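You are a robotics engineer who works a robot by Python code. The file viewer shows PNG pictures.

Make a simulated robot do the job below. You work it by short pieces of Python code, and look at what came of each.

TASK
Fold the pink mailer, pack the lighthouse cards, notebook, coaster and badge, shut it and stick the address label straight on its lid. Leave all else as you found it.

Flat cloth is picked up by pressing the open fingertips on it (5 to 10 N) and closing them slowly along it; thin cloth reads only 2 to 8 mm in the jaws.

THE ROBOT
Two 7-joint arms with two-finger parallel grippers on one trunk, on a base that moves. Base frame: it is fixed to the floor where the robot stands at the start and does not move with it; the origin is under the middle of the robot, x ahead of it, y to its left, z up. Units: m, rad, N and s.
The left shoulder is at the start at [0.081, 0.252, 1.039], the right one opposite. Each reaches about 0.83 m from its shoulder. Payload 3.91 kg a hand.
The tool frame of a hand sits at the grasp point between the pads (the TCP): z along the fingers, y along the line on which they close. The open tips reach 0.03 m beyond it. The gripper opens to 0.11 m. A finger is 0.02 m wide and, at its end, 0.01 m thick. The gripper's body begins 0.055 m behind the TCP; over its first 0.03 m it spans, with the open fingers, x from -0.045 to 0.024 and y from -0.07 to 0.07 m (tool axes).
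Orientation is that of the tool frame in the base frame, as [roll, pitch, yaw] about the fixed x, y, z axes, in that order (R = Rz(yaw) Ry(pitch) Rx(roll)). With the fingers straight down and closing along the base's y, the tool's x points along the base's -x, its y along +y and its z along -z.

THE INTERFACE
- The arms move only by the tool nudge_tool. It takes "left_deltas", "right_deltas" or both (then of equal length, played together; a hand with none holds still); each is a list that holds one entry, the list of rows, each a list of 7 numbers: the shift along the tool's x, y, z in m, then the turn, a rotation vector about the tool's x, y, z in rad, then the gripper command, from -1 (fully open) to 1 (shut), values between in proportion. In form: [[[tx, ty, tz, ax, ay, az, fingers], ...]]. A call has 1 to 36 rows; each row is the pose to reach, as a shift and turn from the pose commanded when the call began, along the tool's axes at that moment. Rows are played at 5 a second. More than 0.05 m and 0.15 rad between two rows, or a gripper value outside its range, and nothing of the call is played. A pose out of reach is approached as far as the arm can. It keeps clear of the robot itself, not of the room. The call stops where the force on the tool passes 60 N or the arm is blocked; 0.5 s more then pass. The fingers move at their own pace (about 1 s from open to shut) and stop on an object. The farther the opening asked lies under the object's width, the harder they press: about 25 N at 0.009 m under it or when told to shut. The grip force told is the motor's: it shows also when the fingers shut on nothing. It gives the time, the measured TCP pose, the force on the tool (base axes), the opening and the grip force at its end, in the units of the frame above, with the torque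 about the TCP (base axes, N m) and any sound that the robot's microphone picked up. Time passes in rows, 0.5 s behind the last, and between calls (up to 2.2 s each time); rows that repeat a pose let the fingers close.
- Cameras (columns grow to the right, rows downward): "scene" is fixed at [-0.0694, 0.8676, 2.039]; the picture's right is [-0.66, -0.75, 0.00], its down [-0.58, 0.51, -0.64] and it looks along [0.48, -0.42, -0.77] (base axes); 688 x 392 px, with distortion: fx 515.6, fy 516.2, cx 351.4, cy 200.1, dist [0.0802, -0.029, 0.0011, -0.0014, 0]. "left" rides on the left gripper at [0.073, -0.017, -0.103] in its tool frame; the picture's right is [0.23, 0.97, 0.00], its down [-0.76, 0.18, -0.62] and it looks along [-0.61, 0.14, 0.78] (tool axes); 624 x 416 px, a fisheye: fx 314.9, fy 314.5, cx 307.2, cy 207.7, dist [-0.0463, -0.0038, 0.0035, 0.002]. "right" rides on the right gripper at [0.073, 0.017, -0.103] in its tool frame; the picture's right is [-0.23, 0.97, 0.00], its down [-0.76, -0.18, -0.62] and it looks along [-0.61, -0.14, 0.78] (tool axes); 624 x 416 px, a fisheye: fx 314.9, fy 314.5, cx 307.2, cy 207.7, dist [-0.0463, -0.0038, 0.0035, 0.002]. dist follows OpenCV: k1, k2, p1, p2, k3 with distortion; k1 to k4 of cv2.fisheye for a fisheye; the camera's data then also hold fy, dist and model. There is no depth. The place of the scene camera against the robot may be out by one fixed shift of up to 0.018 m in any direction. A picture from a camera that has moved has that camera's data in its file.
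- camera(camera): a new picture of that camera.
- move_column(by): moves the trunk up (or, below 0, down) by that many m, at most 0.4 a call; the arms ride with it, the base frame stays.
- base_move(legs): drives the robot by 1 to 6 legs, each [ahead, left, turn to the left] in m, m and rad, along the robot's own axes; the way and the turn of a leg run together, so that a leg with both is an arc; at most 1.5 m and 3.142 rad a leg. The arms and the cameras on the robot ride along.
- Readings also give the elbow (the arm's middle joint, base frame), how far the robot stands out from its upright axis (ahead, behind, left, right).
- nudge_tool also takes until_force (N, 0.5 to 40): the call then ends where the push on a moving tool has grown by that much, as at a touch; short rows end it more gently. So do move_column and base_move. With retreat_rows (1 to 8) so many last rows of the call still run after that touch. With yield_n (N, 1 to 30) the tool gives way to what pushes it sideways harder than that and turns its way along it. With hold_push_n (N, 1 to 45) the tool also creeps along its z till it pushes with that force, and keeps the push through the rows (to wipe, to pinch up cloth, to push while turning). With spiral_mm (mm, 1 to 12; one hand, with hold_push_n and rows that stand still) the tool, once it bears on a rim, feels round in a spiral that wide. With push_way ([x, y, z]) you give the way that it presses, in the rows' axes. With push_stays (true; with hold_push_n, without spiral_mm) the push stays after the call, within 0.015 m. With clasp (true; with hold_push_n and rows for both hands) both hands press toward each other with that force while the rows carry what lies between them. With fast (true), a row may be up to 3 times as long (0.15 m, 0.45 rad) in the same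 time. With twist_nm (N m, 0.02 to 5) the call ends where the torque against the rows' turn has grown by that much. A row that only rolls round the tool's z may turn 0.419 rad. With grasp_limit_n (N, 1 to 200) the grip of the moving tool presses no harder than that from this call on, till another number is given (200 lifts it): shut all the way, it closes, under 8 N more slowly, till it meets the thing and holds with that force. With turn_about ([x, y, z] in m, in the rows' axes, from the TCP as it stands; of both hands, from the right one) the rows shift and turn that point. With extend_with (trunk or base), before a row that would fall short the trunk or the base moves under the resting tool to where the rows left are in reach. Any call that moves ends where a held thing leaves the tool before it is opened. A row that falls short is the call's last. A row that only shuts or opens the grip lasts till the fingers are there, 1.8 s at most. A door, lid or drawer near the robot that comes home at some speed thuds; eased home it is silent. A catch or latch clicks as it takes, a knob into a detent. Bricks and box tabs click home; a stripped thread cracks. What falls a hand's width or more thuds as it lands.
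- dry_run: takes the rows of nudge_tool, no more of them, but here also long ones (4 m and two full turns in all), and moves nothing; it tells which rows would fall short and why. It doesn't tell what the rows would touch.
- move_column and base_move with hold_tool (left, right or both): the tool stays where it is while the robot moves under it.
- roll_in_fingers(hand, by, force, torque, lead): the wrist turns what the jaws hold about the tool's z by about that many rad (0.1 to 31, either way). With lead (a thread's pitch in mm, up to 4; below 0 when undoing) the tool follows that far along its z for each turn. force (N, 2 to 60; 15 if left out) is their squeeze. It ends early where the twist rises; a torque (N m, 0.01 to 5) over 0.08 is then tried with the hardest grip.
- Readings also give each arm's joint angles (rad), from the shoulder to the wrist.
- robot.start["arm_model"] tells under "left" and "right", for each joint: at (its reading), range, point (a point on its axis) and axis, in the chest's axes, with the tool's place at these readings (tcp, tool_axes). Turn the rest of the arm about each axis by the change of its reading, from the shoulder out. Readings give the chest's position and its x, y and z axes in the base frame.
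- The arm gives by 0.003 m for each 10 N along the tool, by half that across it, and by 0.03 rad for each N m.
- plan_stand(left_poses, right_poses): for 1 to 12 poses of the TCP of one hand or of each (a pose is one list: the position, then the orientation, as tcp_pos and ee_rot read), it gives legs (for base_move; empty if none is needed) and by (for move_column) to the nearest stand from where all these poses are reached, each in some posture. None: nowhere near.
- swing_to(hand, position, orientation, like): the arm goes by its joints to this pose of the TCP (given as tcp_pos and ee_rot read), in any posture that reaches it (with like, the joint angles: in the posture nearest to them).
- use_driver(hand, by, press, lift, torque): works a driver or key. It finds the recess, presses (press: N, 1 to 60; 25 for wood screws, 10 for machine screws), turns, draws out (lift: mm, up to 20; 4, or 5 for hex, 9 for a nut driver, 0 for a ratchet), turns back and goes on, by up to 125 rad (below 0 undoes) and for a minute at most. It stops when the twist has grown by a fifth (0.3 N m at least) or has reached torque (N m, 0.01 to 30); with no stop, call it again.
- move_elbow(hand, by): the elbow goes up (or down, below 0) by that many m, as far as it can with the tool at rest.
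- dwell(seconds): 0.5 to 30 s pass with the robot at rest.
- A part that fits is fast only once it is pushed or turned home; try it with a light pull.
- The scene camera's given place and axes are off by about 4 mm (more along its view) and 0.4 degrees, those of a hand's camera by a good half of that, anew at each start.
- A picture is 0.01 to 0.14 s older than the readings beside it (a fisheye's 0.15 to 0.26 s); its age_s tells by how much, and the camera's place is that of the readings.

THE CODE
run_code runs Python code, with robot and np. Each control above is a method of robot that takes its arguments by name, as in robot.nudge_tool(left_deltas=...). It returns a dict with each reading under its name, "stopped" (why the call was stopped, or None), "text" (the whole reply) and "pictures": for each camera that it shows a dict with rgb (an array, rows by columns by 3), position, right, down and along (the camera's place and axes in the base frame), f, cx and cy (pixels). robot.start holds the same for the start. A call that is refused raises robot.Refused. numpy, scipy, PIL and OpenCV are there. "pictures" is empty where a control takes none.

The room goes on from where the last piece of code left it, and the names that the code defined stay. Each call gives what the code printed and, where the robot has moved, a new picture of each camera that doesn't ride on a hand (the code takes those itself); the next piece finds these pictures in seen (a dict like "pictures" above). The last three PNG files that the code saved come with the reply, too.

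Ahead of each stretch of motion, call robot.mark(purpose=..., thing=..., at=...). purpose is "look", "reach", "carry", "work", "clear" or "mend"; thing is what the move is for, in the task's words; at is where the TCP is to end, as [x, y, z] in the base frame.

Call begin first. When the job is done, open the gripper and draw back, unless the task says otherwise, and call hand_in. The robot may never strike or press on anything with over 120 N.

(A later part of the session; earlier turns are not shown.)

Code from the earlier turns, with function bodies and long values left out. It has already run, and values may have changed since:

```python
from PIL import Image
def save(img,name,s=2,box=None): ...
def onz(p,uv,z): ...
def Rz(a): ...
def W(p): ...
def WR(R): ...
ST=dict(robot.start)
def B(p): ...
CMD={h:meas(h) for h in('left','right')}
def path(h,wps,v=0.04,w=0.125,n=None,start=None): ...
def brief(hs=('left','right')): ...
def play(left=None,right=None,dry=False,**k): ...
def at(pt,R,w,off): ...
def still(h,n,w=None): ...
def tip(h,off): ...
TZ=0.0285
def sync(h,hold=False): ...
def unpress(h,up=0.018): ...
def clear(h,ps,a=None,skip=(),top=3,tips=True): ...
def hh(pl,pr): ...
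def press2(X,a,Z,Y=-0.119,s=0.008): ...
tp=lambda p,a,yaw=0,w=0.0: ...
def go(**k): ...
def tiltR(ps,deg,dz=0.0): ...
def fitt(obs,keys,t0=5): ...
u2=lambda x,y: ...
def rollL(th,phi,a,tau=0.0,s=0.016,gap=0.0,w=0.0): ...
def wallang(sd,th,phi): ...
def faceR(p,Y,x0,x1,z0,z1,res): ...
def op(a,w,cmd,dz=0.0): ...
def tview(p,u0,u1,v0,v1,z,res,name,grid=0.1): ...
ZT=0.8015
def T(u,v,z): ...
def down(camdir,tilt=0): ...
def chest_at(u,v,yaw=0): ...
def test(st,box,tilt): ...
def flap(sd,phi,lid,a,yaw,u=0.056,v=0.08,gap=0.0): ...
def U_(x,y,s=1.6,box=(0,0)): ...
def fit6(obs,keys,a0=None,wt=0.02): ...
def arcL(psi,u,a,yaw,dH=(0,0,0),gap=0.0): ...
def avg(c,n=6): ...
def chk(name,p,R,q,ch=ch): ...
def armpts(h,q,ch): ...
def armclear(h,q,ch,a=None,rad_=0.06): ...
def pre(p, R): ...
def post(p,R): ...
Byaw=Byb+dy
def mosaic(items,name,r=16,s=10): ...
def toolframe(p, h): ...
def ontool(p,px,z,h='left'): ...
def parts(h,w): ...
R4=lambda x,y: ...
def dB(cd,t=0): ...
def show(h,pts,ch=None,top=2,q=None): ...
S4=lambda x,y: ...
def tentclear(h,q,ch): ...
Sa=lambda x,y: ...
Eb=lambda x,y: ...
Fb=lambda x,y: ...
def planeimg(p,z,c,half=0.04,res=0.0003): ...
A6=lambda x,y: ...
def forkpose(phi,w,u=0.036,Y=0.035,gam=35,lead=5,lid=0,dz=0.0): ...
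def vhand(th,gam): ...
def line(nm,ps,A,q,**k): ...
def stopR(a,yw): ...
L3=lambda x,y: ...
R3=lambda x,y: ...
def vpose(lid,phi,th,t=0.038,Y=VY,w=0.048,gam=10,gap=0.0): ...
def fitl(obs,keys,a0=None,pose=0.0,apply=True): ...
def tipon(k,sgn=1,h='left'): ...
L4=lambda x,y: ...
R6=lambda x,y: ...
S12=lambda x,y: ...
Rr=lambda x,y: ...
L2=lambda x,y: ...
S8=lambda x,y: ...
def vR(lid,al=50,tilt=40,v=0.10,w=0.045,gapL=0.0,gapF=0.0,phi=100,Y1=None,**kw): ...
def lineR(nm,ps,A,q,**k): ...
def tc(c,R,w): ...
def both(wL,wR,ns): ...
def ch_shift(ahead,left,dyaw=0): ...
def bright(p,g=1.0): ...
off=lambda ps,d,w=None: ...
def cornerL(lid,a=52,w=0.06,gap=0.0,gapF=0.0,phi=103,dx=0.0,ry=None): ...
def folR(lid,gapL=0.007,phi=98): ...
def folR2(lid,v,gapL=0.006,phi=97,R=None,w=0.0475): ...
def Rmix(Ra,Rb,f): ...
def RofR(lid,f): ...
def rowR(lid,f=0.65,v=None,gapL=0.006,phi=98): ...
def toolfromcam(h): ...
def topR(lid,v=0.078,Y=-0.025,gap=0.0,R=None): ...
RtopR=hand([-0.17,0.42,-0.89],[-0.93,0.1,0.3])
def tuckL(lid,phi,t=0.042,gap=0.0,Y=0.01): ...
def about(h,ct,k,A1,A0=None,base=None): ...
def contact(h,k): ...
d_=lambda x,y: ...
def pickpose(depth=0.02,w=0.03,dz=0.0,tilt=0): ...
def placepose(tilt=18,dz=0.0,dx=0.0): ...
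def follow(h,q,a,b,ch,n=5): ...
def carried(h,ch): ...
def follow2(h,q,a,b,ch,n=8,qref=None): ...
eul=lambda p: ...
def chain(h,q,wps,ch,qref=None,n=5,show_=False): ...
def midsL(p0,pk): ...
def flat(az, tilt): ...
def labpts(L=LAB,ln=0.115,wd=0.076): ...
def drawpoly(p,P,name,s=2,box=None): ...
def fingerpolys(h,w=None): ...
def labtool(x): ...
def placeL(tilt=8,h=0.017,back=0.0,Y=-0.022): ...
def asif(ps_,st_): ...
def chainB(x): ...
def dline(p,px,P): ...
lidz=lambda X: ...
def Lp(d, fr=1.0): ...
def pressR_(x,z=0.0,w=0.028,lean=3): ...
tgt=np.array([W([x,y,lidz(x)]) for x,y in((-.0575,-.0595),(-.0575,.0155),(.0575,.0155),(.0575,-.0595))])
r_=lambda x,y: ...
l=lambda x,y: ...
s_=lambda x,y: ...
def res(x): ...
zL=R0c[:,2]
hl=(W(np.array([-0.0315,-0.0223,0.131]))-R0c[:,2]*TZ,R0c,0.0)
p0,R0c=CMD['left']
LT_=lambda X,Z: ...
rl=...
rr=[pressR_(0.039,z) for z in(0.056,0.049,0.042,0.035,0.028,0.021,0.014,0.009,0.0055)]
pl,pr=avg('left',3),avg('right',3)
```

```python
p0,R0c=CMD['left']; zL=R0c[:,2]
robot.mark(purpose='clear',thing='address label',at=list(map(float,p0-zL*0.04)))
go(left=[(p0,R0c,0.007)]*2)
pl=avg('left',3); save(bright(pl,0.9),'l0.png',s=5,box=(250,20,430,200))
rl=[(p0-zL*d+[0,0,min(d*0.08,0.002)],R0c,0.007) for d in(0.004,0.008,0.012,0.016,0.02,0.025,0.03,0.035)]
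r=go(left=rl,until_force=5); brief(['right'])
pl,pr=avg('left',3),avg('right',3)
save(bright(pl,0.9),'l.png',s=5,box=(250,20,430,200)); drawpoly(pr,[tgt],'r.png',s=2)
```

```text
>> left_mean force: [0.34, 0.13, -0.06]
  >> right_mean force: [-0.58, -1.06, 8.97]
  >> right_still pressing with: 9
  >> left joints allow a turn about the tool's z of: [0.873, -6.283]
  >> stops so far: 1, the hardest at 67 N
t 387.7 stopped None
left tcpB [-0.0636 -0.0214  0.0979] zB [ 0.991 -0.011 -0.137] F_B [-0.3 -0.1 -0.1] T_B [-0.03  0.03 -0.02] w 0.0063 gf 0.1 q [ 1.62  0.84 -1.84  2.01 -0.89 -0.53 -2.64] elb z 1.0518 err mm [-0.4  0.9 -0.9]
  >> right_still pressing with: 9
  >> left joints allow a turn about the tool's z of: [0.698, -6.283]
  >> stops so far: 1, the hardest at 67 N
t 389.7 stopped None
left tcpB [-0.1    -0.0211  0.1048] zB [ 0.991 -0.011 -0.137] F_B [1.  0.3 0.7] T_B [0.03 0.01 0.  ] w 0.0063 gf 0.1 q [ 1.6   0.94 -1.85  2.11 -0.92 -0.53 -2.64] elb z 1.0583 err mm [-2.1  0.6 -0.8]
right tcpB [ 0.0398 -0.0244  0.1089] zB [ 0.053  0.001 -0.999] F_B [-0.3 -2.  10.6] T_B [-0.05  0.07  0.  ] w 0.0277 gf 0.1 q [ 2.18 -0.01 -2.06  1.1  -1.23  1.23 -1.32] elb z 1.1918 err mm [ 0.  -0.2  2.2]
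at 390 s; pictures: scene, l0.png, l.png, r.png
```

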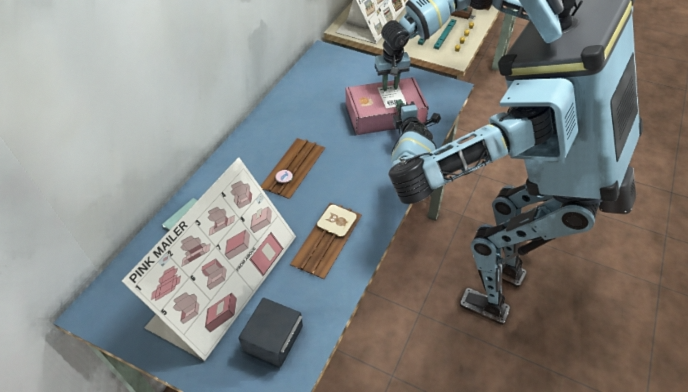

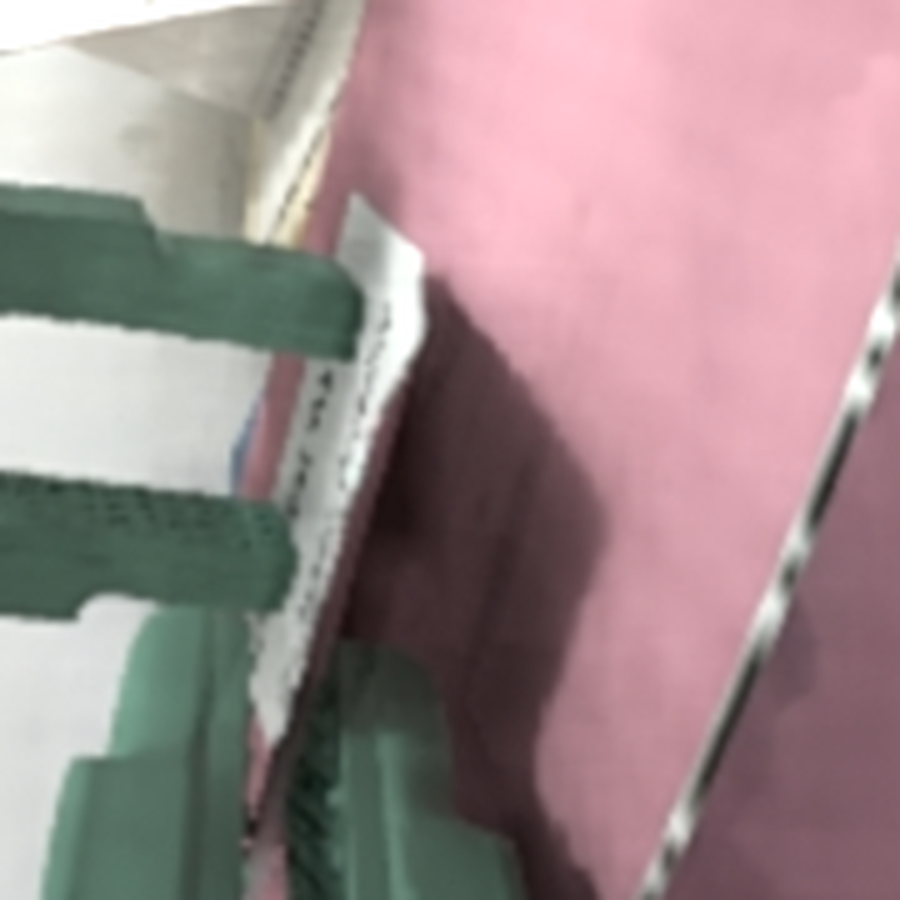

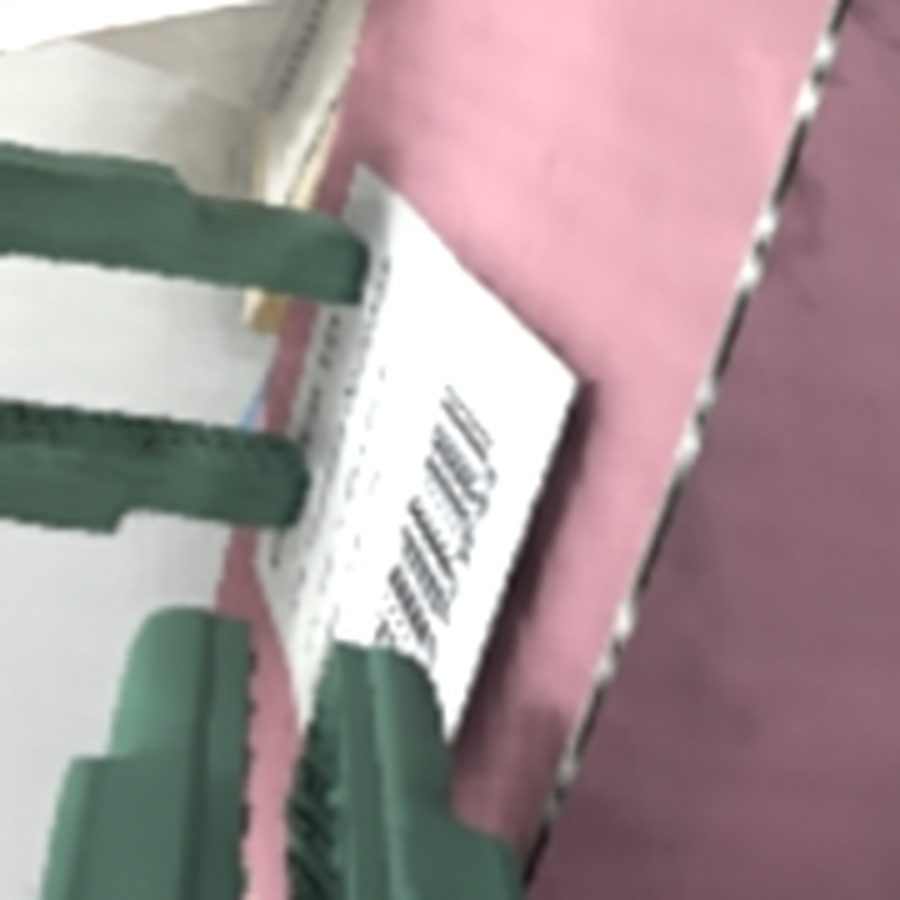

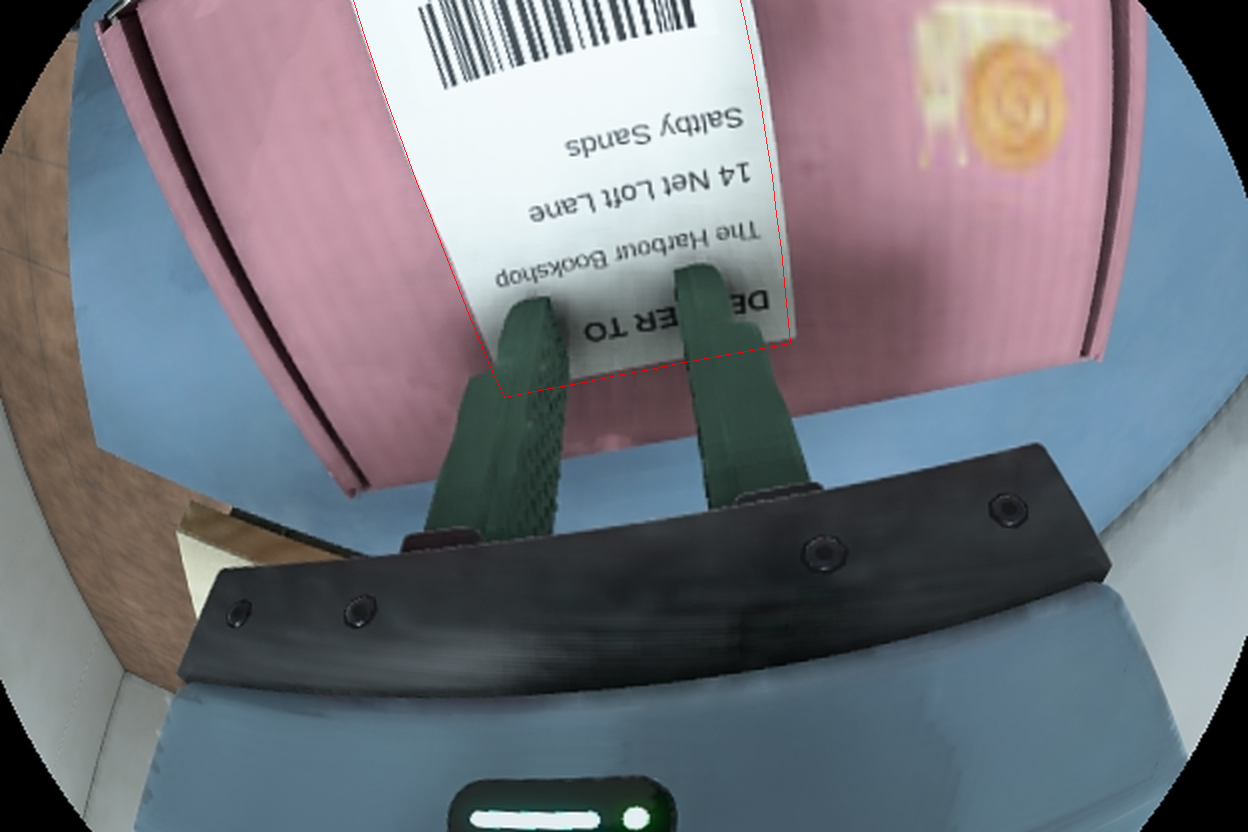

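```python
p0,R0c=CMD['left']
Rb=Rz(-Byaw)@flat(Byaw,21)
brace=lambda gap:at([-0.0865-gap,-0.024,0.066],Rb,0.007,[0,-(0.0035+0.0105),TZ])
rl=path('left',[(p0-R0c[:,2]*0.024,Rmix(R0c,brace(0)[1],0.2),0.007),brace(0.014),brace(0.003)],n=7)+[brace(0.0005)]
for a in rl: print(clear('left',a,top=2),hh(a,(*CMD['right'],0.028)))
print(hh(rl[-1],pressR_(-0.046)))
robot.mark(purpose='work',thing='address label',at=list(map(float,pressR_(-0.044)[0])))
go(left=rl)
sync('right',True)
pR0,RR0=CMD['right']
def wipe(ds): return [(CMD['right'][0]+Rz(Byaw)@np.array([-d,0,-d*0.037]),CMD['right'][1],0.028) for d in ds]
r=play(right=wipe([0.002,0.005,0.008,0.011,0.014]),hold_push_n=5,push_stays=True); brief(['left']); print(tip('right',[0,0,TZ]))
pl,pr=avg('left',3),avg('right',3)
save(bright(pl,0.9),'l.png',s=2); drawpoly(pr,[tgt],'r.png',s=2)
```

```text
tip+/f 13 tip+/lid 20 hands fin-/cam 76
tip+/f 18 tip+/lid 24 hands fin-/cam 81
tip+/f 18 tip+/tuck 23 hands fin-/cam 90
tip-/f 18 tip+/f 19 hands body/cam 101
tip-/f 17 tip-/lid 20 hands body/cam 104
body/table 17 tip-/f 17 hands body/cam 104
tip-/f 7 tip-/tuck 10 hands body/cam 94
tip-/f 4 tip-/tuck 7 hands body/cam 92
hands tip-/tip- 34
  >> right_still pressing with: 9
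  >> left joints allow a turn about the tool's z of: [0.524, -6.283]
  >> stops so far: 1, the hardest at 67 N
t 391.7 stopped None
left tcpB [-0.1197 -0.0233  0.0638] zB [ 0.935  0.006 -0.355] F_B [-0.7 -0.1 -0.1] T_B [-0.04 -0.    0.03] w 0.0063 gf 0.0 q [ 1.76  0.93 -2.05  2.15 -0.59 -0.55 -2.86] elb z 1.0818 err mm [-1.1  0.7  0.7]
  >> right_still pressing with: 5
  >> right joints allow a turn about the tool's z of: [3.84, -1.745]
  >> stops so far: 1, the hardest at 67 N
t 393.0 stopped None
right tcpB [ 0.025  -0.0241  0.1083] zB [ 0.057  0.    -0.998] F_B [ 2.3 -1.   4.9] T_B [ 0.01 -0.08  0.  ] w 0.0282 gf 0.4 q [ 2.19 -0.02 -2.06  1.13 -1.24  1.23 -1.28] elb z 1.1933 err mm [ 0.3 -0.2  1.4]
left tcpB [-0.12   -0.0231  0.0637] zB [ 0.935  0.005 -0.355] F_B [0.7 0.  0. ] T_B [0.01 0.   0.03] w 0.0063 gf 0.1 q [ 1.76  0.93 -2.05  2.15 -0.59 -0.55 -2.86] elb z 1.0811 err mm [-1.4  0.9  0.6]
[ 0.0266 -0.0241  0.0798]
at 393 s; pictures: scene, l.png, r.png
```

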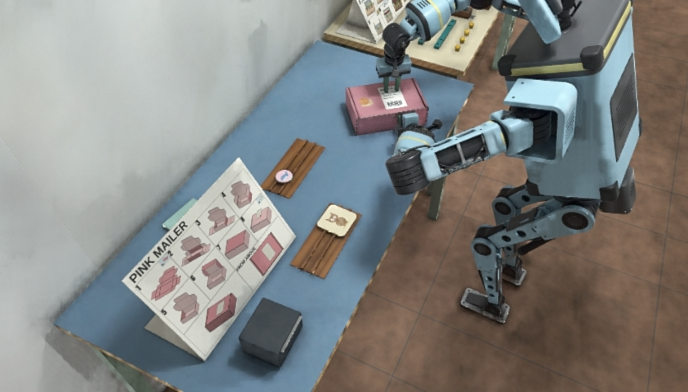

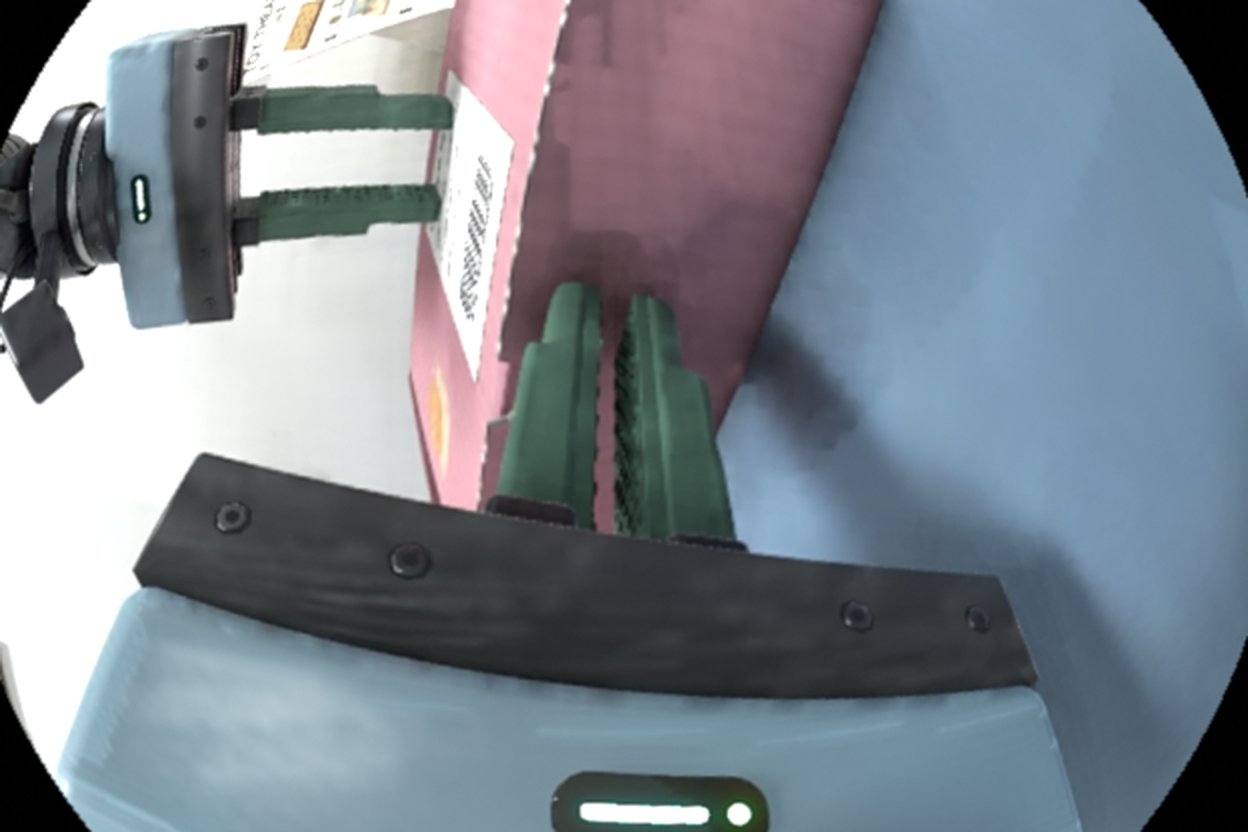

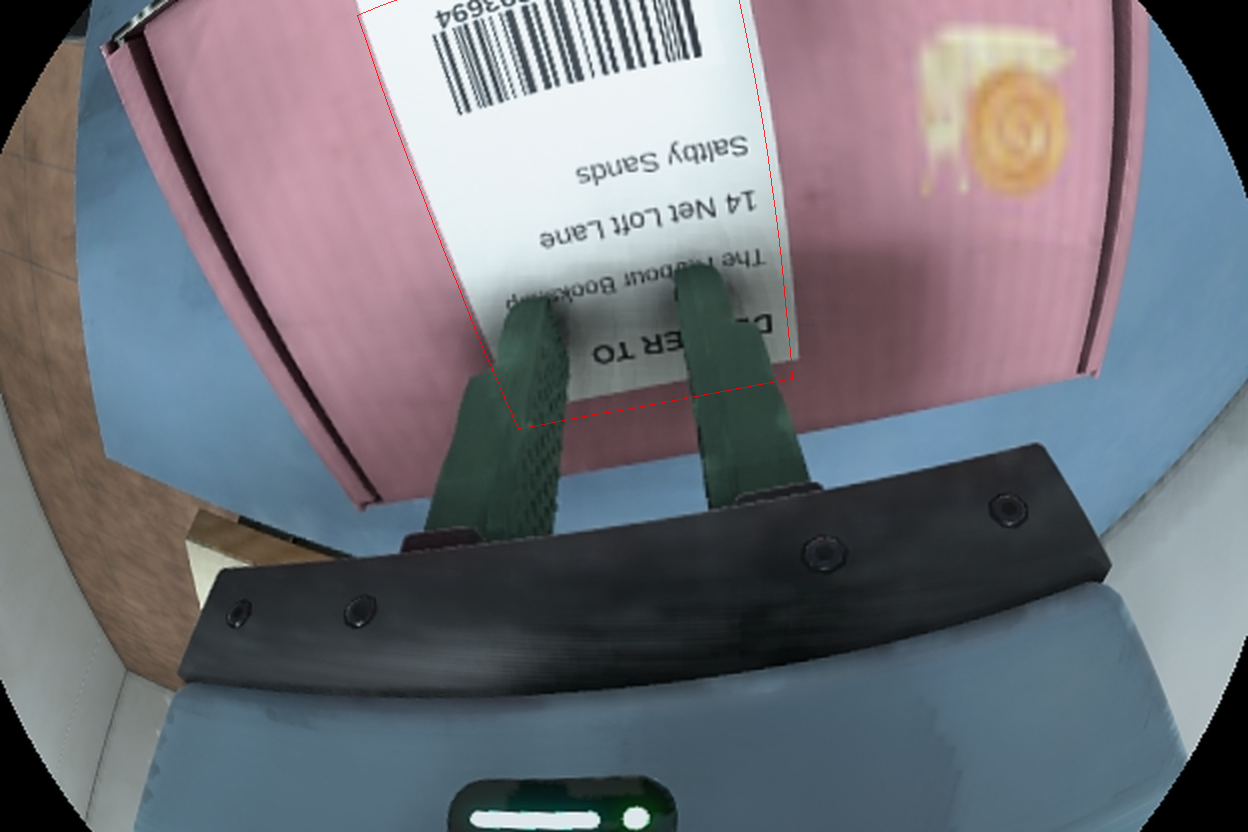

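```python
sync('right',True)
ds=list(np.linspace(0.004,0.078,19))+[0.078]*3
r=play(right=wipe(ds),hold_push_n=7,push_stays=True); brief(['left']); print(tip('right',[0,0,TZ]))
pl,pr=avg('left',3),avg('right',3)
save(bright(pl,0.9),'l.png',s=2); drawpoly(pr,[tgt],'r.png',s=2)
```

```text
>> left_mean force: [-2.36, 1.2, 0.1]
  >> right_mean force: [3.63, -2.19, 7.14]
  >> right_still pressing with: 7
  >> right joints allow a turn about the tool's z of: [2.443, -1.92]
  >> stops so far: 1, the hardest at 67 N
t 397.6 stopped None
right tcpB [-0.052  -0.0246  0.1051] zB [ 0.055  0.    -0.998] F_B [ 3.5 -1.3  6.4] T_B [ 0.04 -0.03 -0.02] w 0.0276 gf 0.1 q [ 2.21 -0.11 -2.04  1.24 -1.26  1.21 -1.09] elb z 1.2018 err mm [ 0.5 -0.2  1.9]
left tcpB [-0.1203 -0.0233  0.0638] zB [ 0.935  0.005 -0.355] F_B [-2.  -0.8  0. ] T_B [-0.02  0.01 -0.03] w 0.0062 gf 0.0 q [ 1.76  0.93 -2.05  2.15 -0.59 -0.55 -2.86] elb z 1.0811 err mm [-1.7  0.7  0.7]
[-0.0504 -0.0245  0.0766]
at 398 s; pictures: scene, l.png, r.png
```

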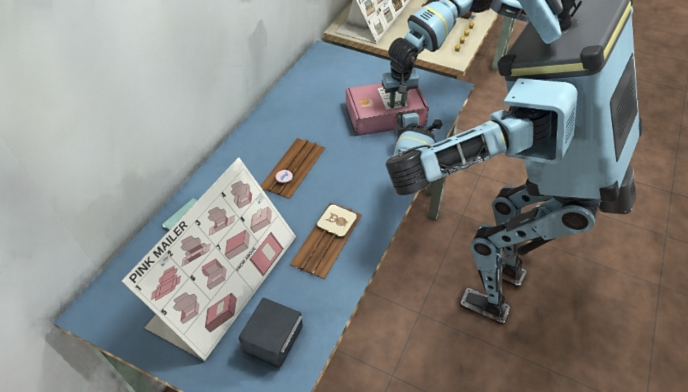

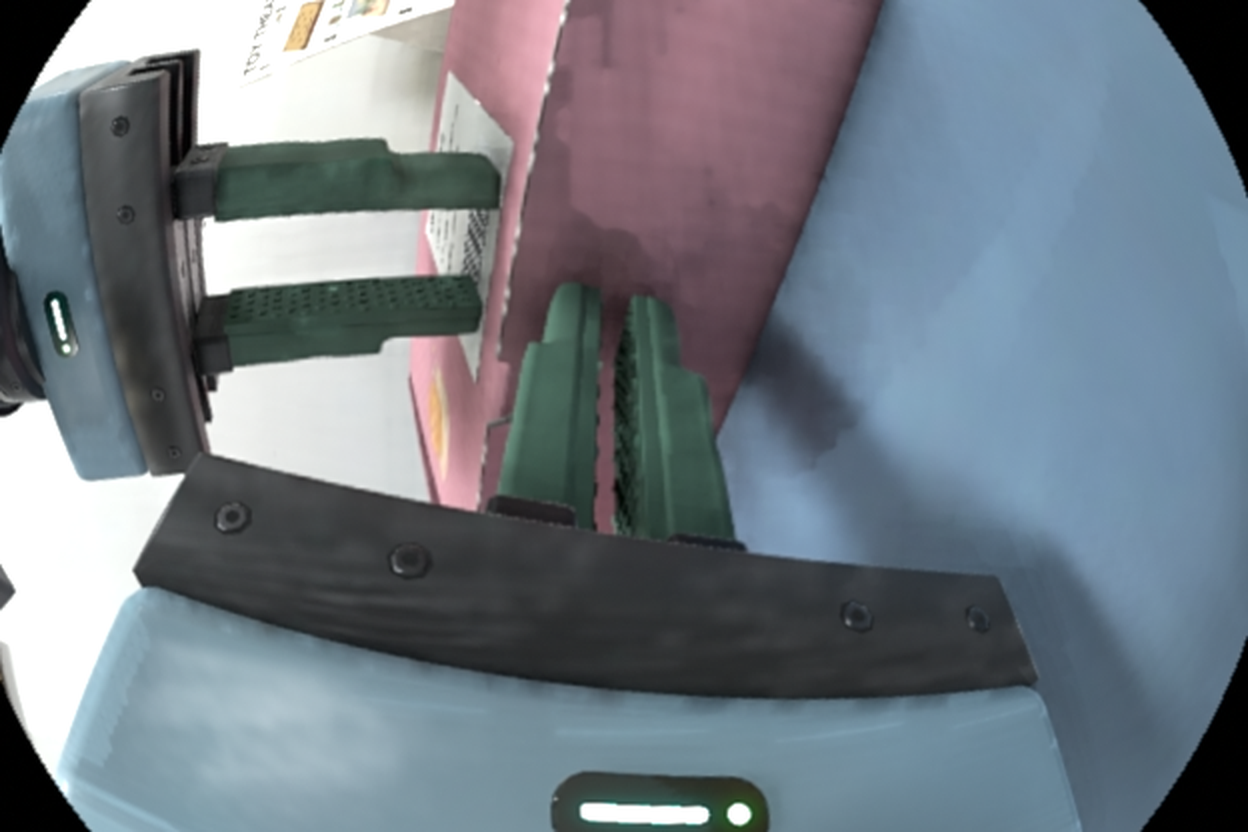

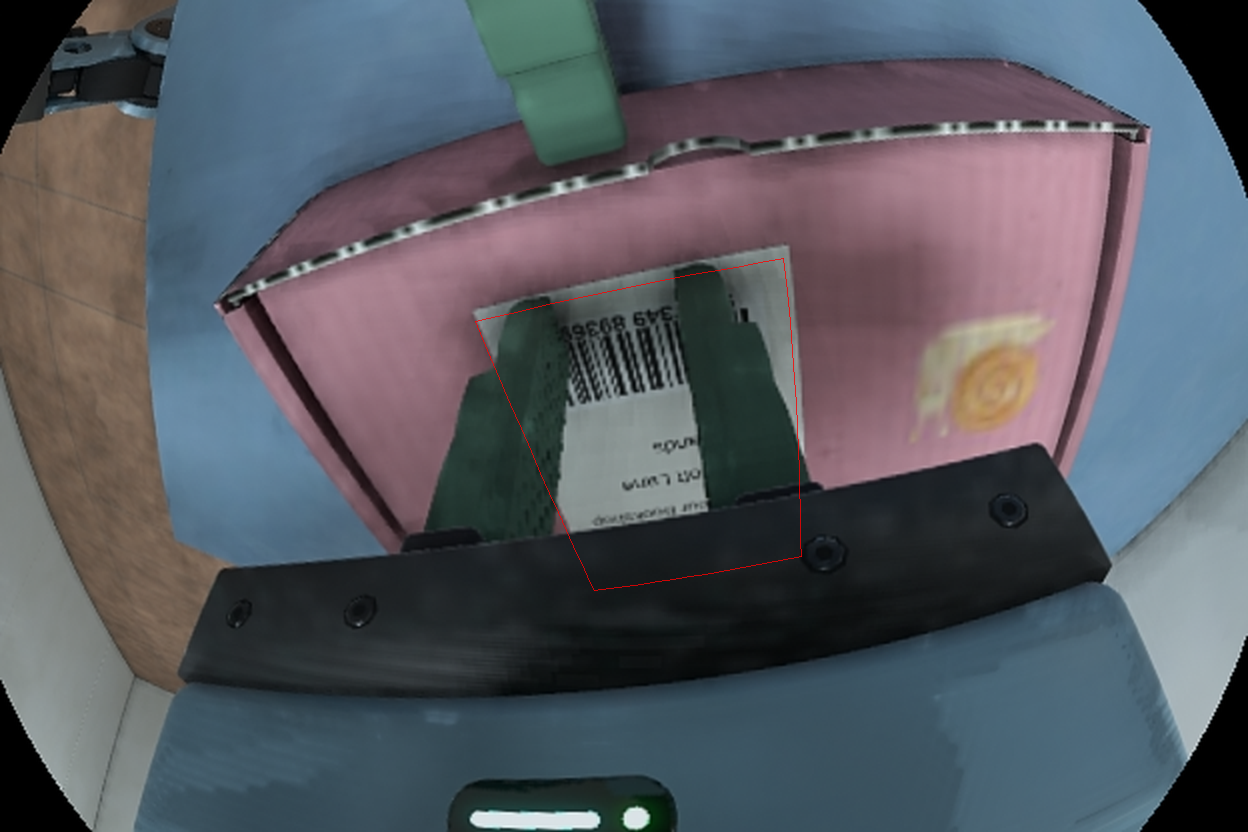

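```python
rr=unpress('right',0.012); pL0,RL0_=CMD['left']
endR=(W([0.03,-0.15,0.235]),Rmix(rr[-1][1],WR(RtopR),0.7),0.1)
rr+=path('right',[(rr[-1][0]+Rz(Byaw)@np.array([0.01,-0.015,0.045]),rr[-1][1],0.045),endR],n=8,start=rr[-1])
zL=RL0_[:,2]
rl=[(pL0,RL0_,0.007),(pL0-zL*0.006,RL0_,0.007)]
rl+=path('left',[(pL0-zL*0.04+Rz(Byaw)@np.array([0,0.015,0.01]),RL0_,0.03),(pL0-zL*0.07+Rz(Byaw)@np.array([0,0.11,0.07]),RL0_,0.1)],n=8,start=rl[-1])
for a,b in zip(rl,rr): print(clear('left',a,top=1),clear('right',b,top=1),hh(a,b))
play(left=rl,right=rr,dry=True)
robot.mark(purpose='clear',thing='pink mailer',at=list(map(float,endR[0])))
go(left=rl+[rl[-1]],right=rr+[rr[-1]])
pl,pr,pS=avg('left',6),avg('right',6),avg('scene',8)
save(pr['rgb'],'r.png',s=2); save(pl['rgb'],'l.png',s=2); save(pS['rgb'],'s.png',s=8,box=(325,45,455,160))
```

```text
tip-/f 4 tip-/lid 4 hands tip-/tip- 31
tip-/f 10 tip-/lid 14 hands tip-/tip- 39
tip-/f 26 tip-/lid 39 hands tip-/tip+ 62
body/table 41 tip-/lid 59 hands tip-/tip+ 79
body/table 53 tip-/lid 73 hands tip-/tip+ 91
body/table 64 tip-/sR 84 hands tip-/tip+ 109
tip+/table 73 tip-/sR 94 hands tip-/tip+ 131
tip+/table 79 tip-/oR 104 hands tip-/tip+ 159
tip+/table 86 tip-/sR 116 hands tip-/tip+ 192
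tip+/table 93 tip-/oR 129 hands tip-/tip+ 230
10 rows: every row is in reach
  >> left joints allow a turn about the tool's z of: [1.047, -6.283]
  >> right joints allow a turn about the tool's z of: [4.363, -2.094]
  >> stops so far: 1, the hardest at 67 N
t 400.4 stopped None
left tcpB [-0.1866  0.0884  0.1562] zB [ 0.934  0.005 -0.356] F_B [-0.5 -0.4 -0.7] T_B [0.04 0.02 0.  ] w 0.1004 gf 0.0 q [ 2.12  1.3  -2.12  2.14 -0.51 -0.08 -2.82] elb z 1.1493 err mm [-2.6  2.4 -2. ]
right tcpB [ 0.0314 -0.1484  0.2356] zB [-0.114  0.293 -0.949] F_B [0.2 0.3 0. ] T_B [-0.   -0.04  0.02] w 0.1 gf 0.1 q [ 2.47  0.57 -1.94  1.9  -1.26  1.04 -0.98] elb z 1.2731 err mm [1.4 1.6 0.6]
at 400 s; pictures: scene, r.png, l.png, s.png
```

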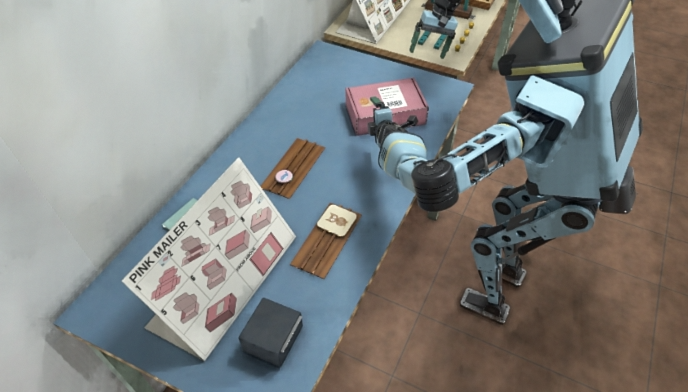

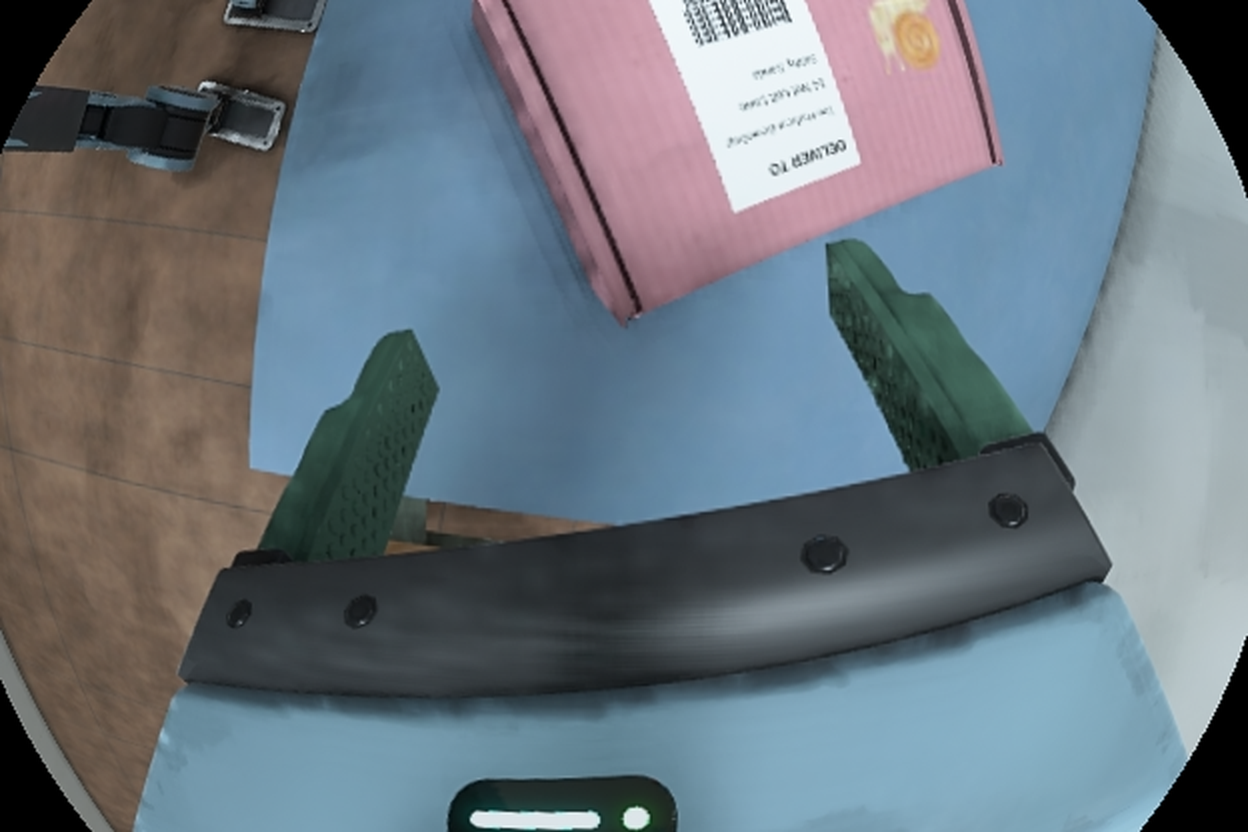

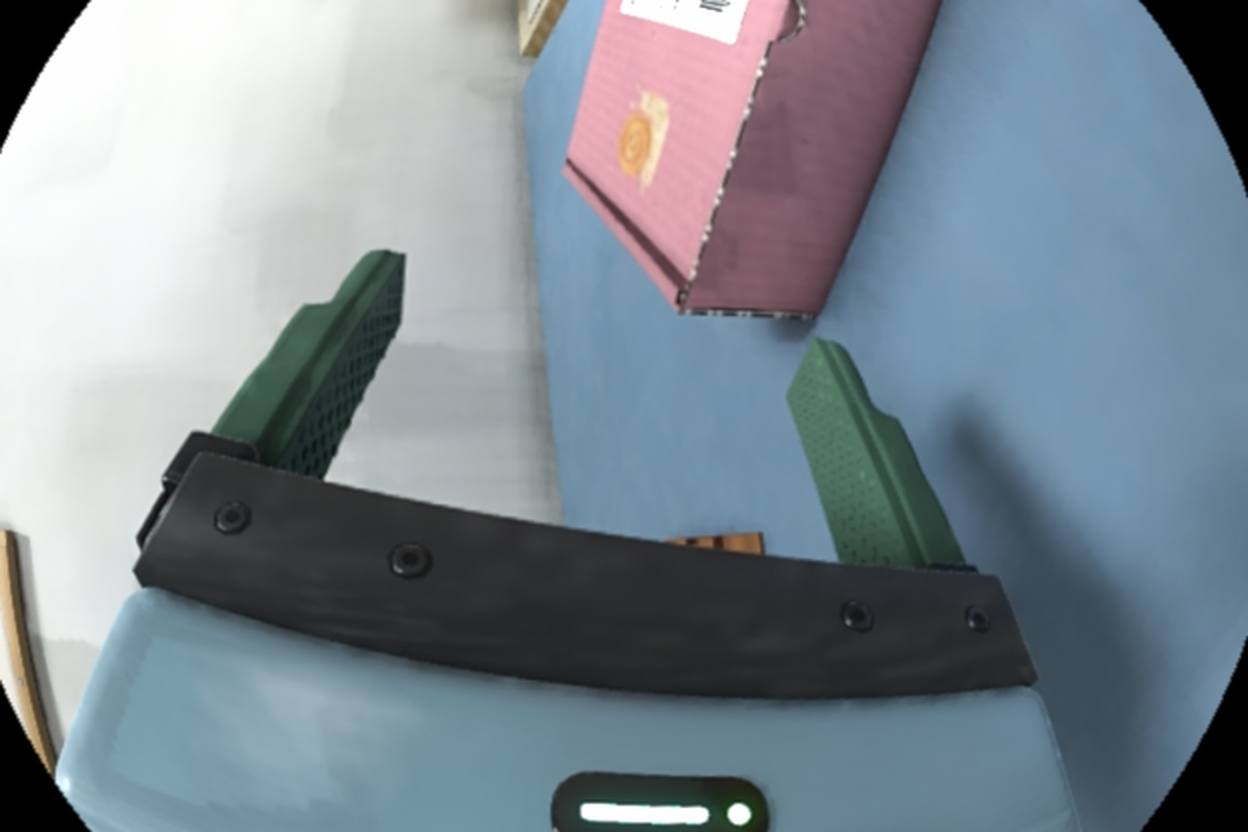

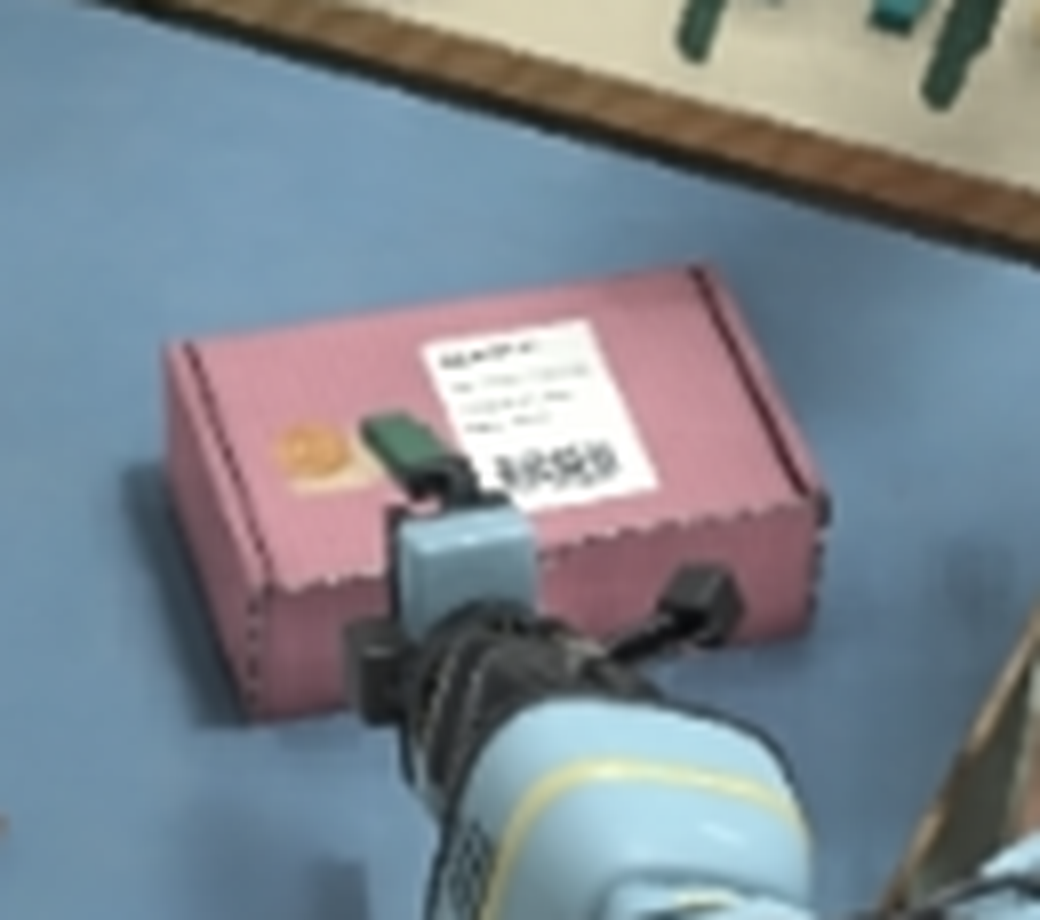

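```python
def onlid(p,x,y,s=2):
    px=U_(x,y,s); z=0.079
    for i in range(3): P=B(onz(p,px,ZT+z)[0]); z=lidz(P[0])
    return P[:2]
a,b,c,d=[onlid(pr,*q) for q in((734,214),(861,162),(650,2),(799,2))]
h0,h1=onlid(pr,642,314),onlid(pr,993,164); e0=onlid(pr,508,2)
ang=lambda v:np.degrees(np.arctan2(v[1],v[0]))
print('label far edge',ang(b-a),'hinge',ang(h1-h0),'| label sides',ang(a-c),ang(b-d),'lid side',ang(h0-e0)); print(a,b,h0,h1)
im=Image.new('RGB',(1376,392)); im.paste(Image.fromarray(np.uint8(robot.start['pictures']['scene']['rgb'])),(0,0)); im.paste(Image.fromarray(np.uint8(pS['rgb'])),(688,0)); im.save('cmp.png')
bl=(0.5*np.asarray(robot.start['pictures']['scene']['rgb'],float)+0.5*pS['rgb']); save(bl,'blend.png',s=2.4,box=(40,0,540,392))
```

```text
label far edge 91.21014470041285 hinge 90.37488400606483 | label sides -0.11143235035609546 2.463038199399995 lid side -0.3295981536151183
[ 0.0562 -0.06  ] [0.0546 0.0162] [ 0.0827 -0.1179] [0.0812 0.1135]
at 400 s; pictures: cmp.png, blend.png
```

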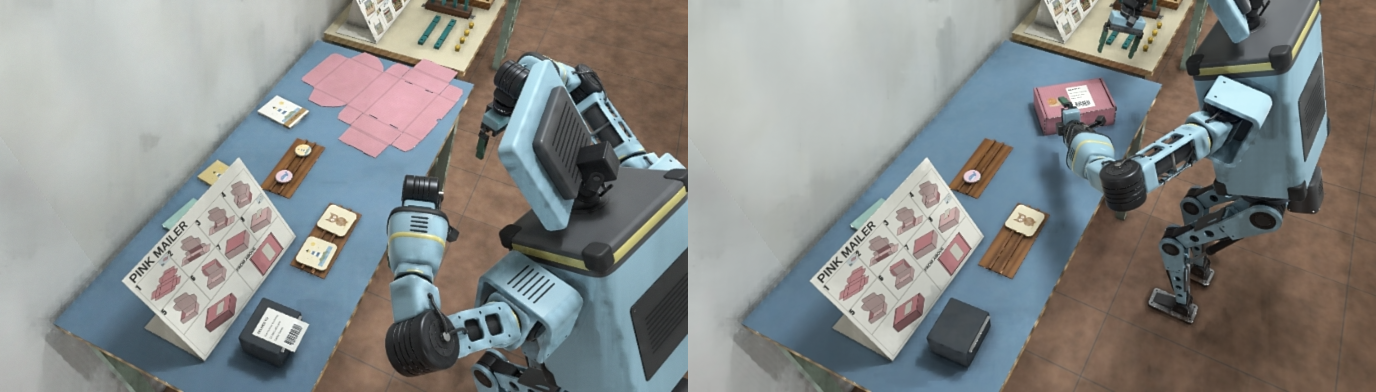

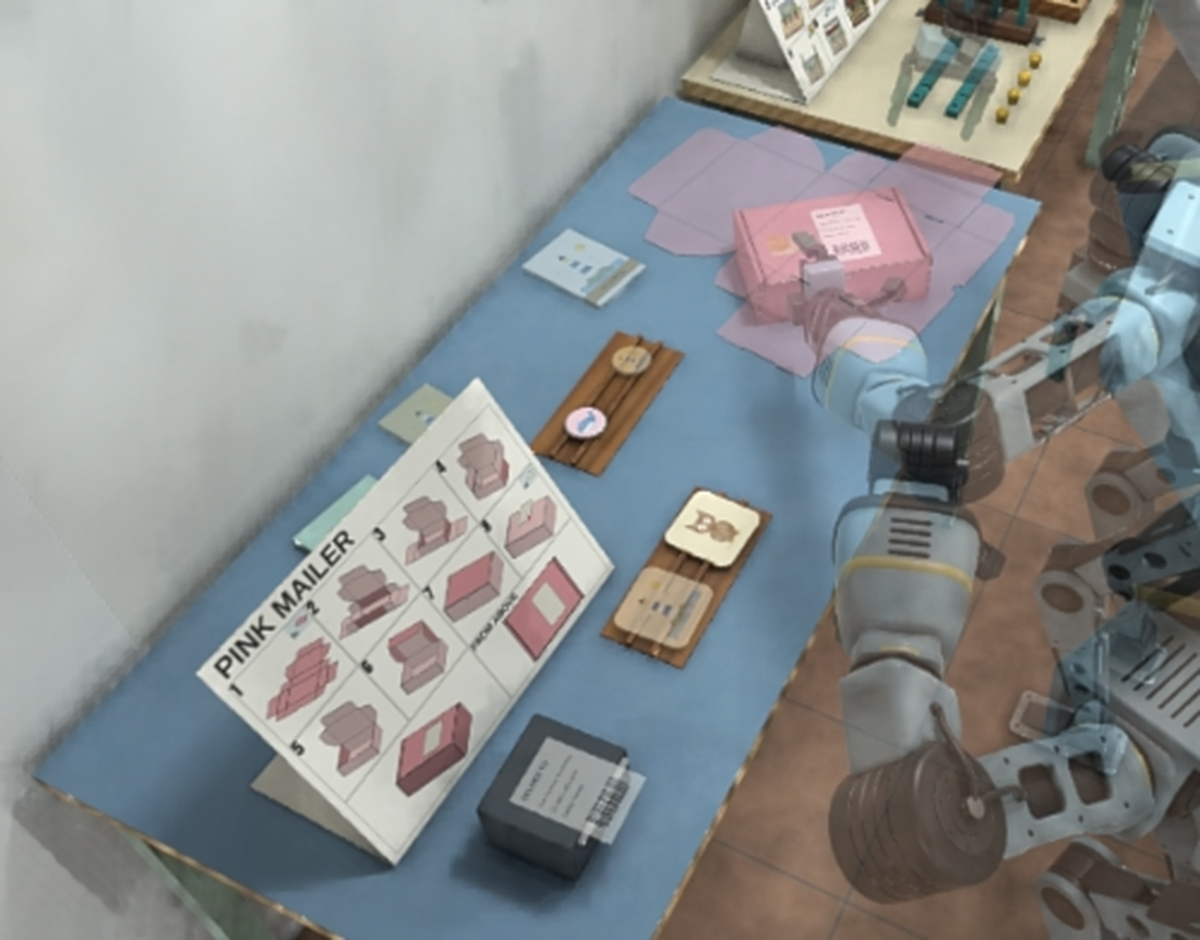

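Request:
hand_in()

```text
Handed in.
```

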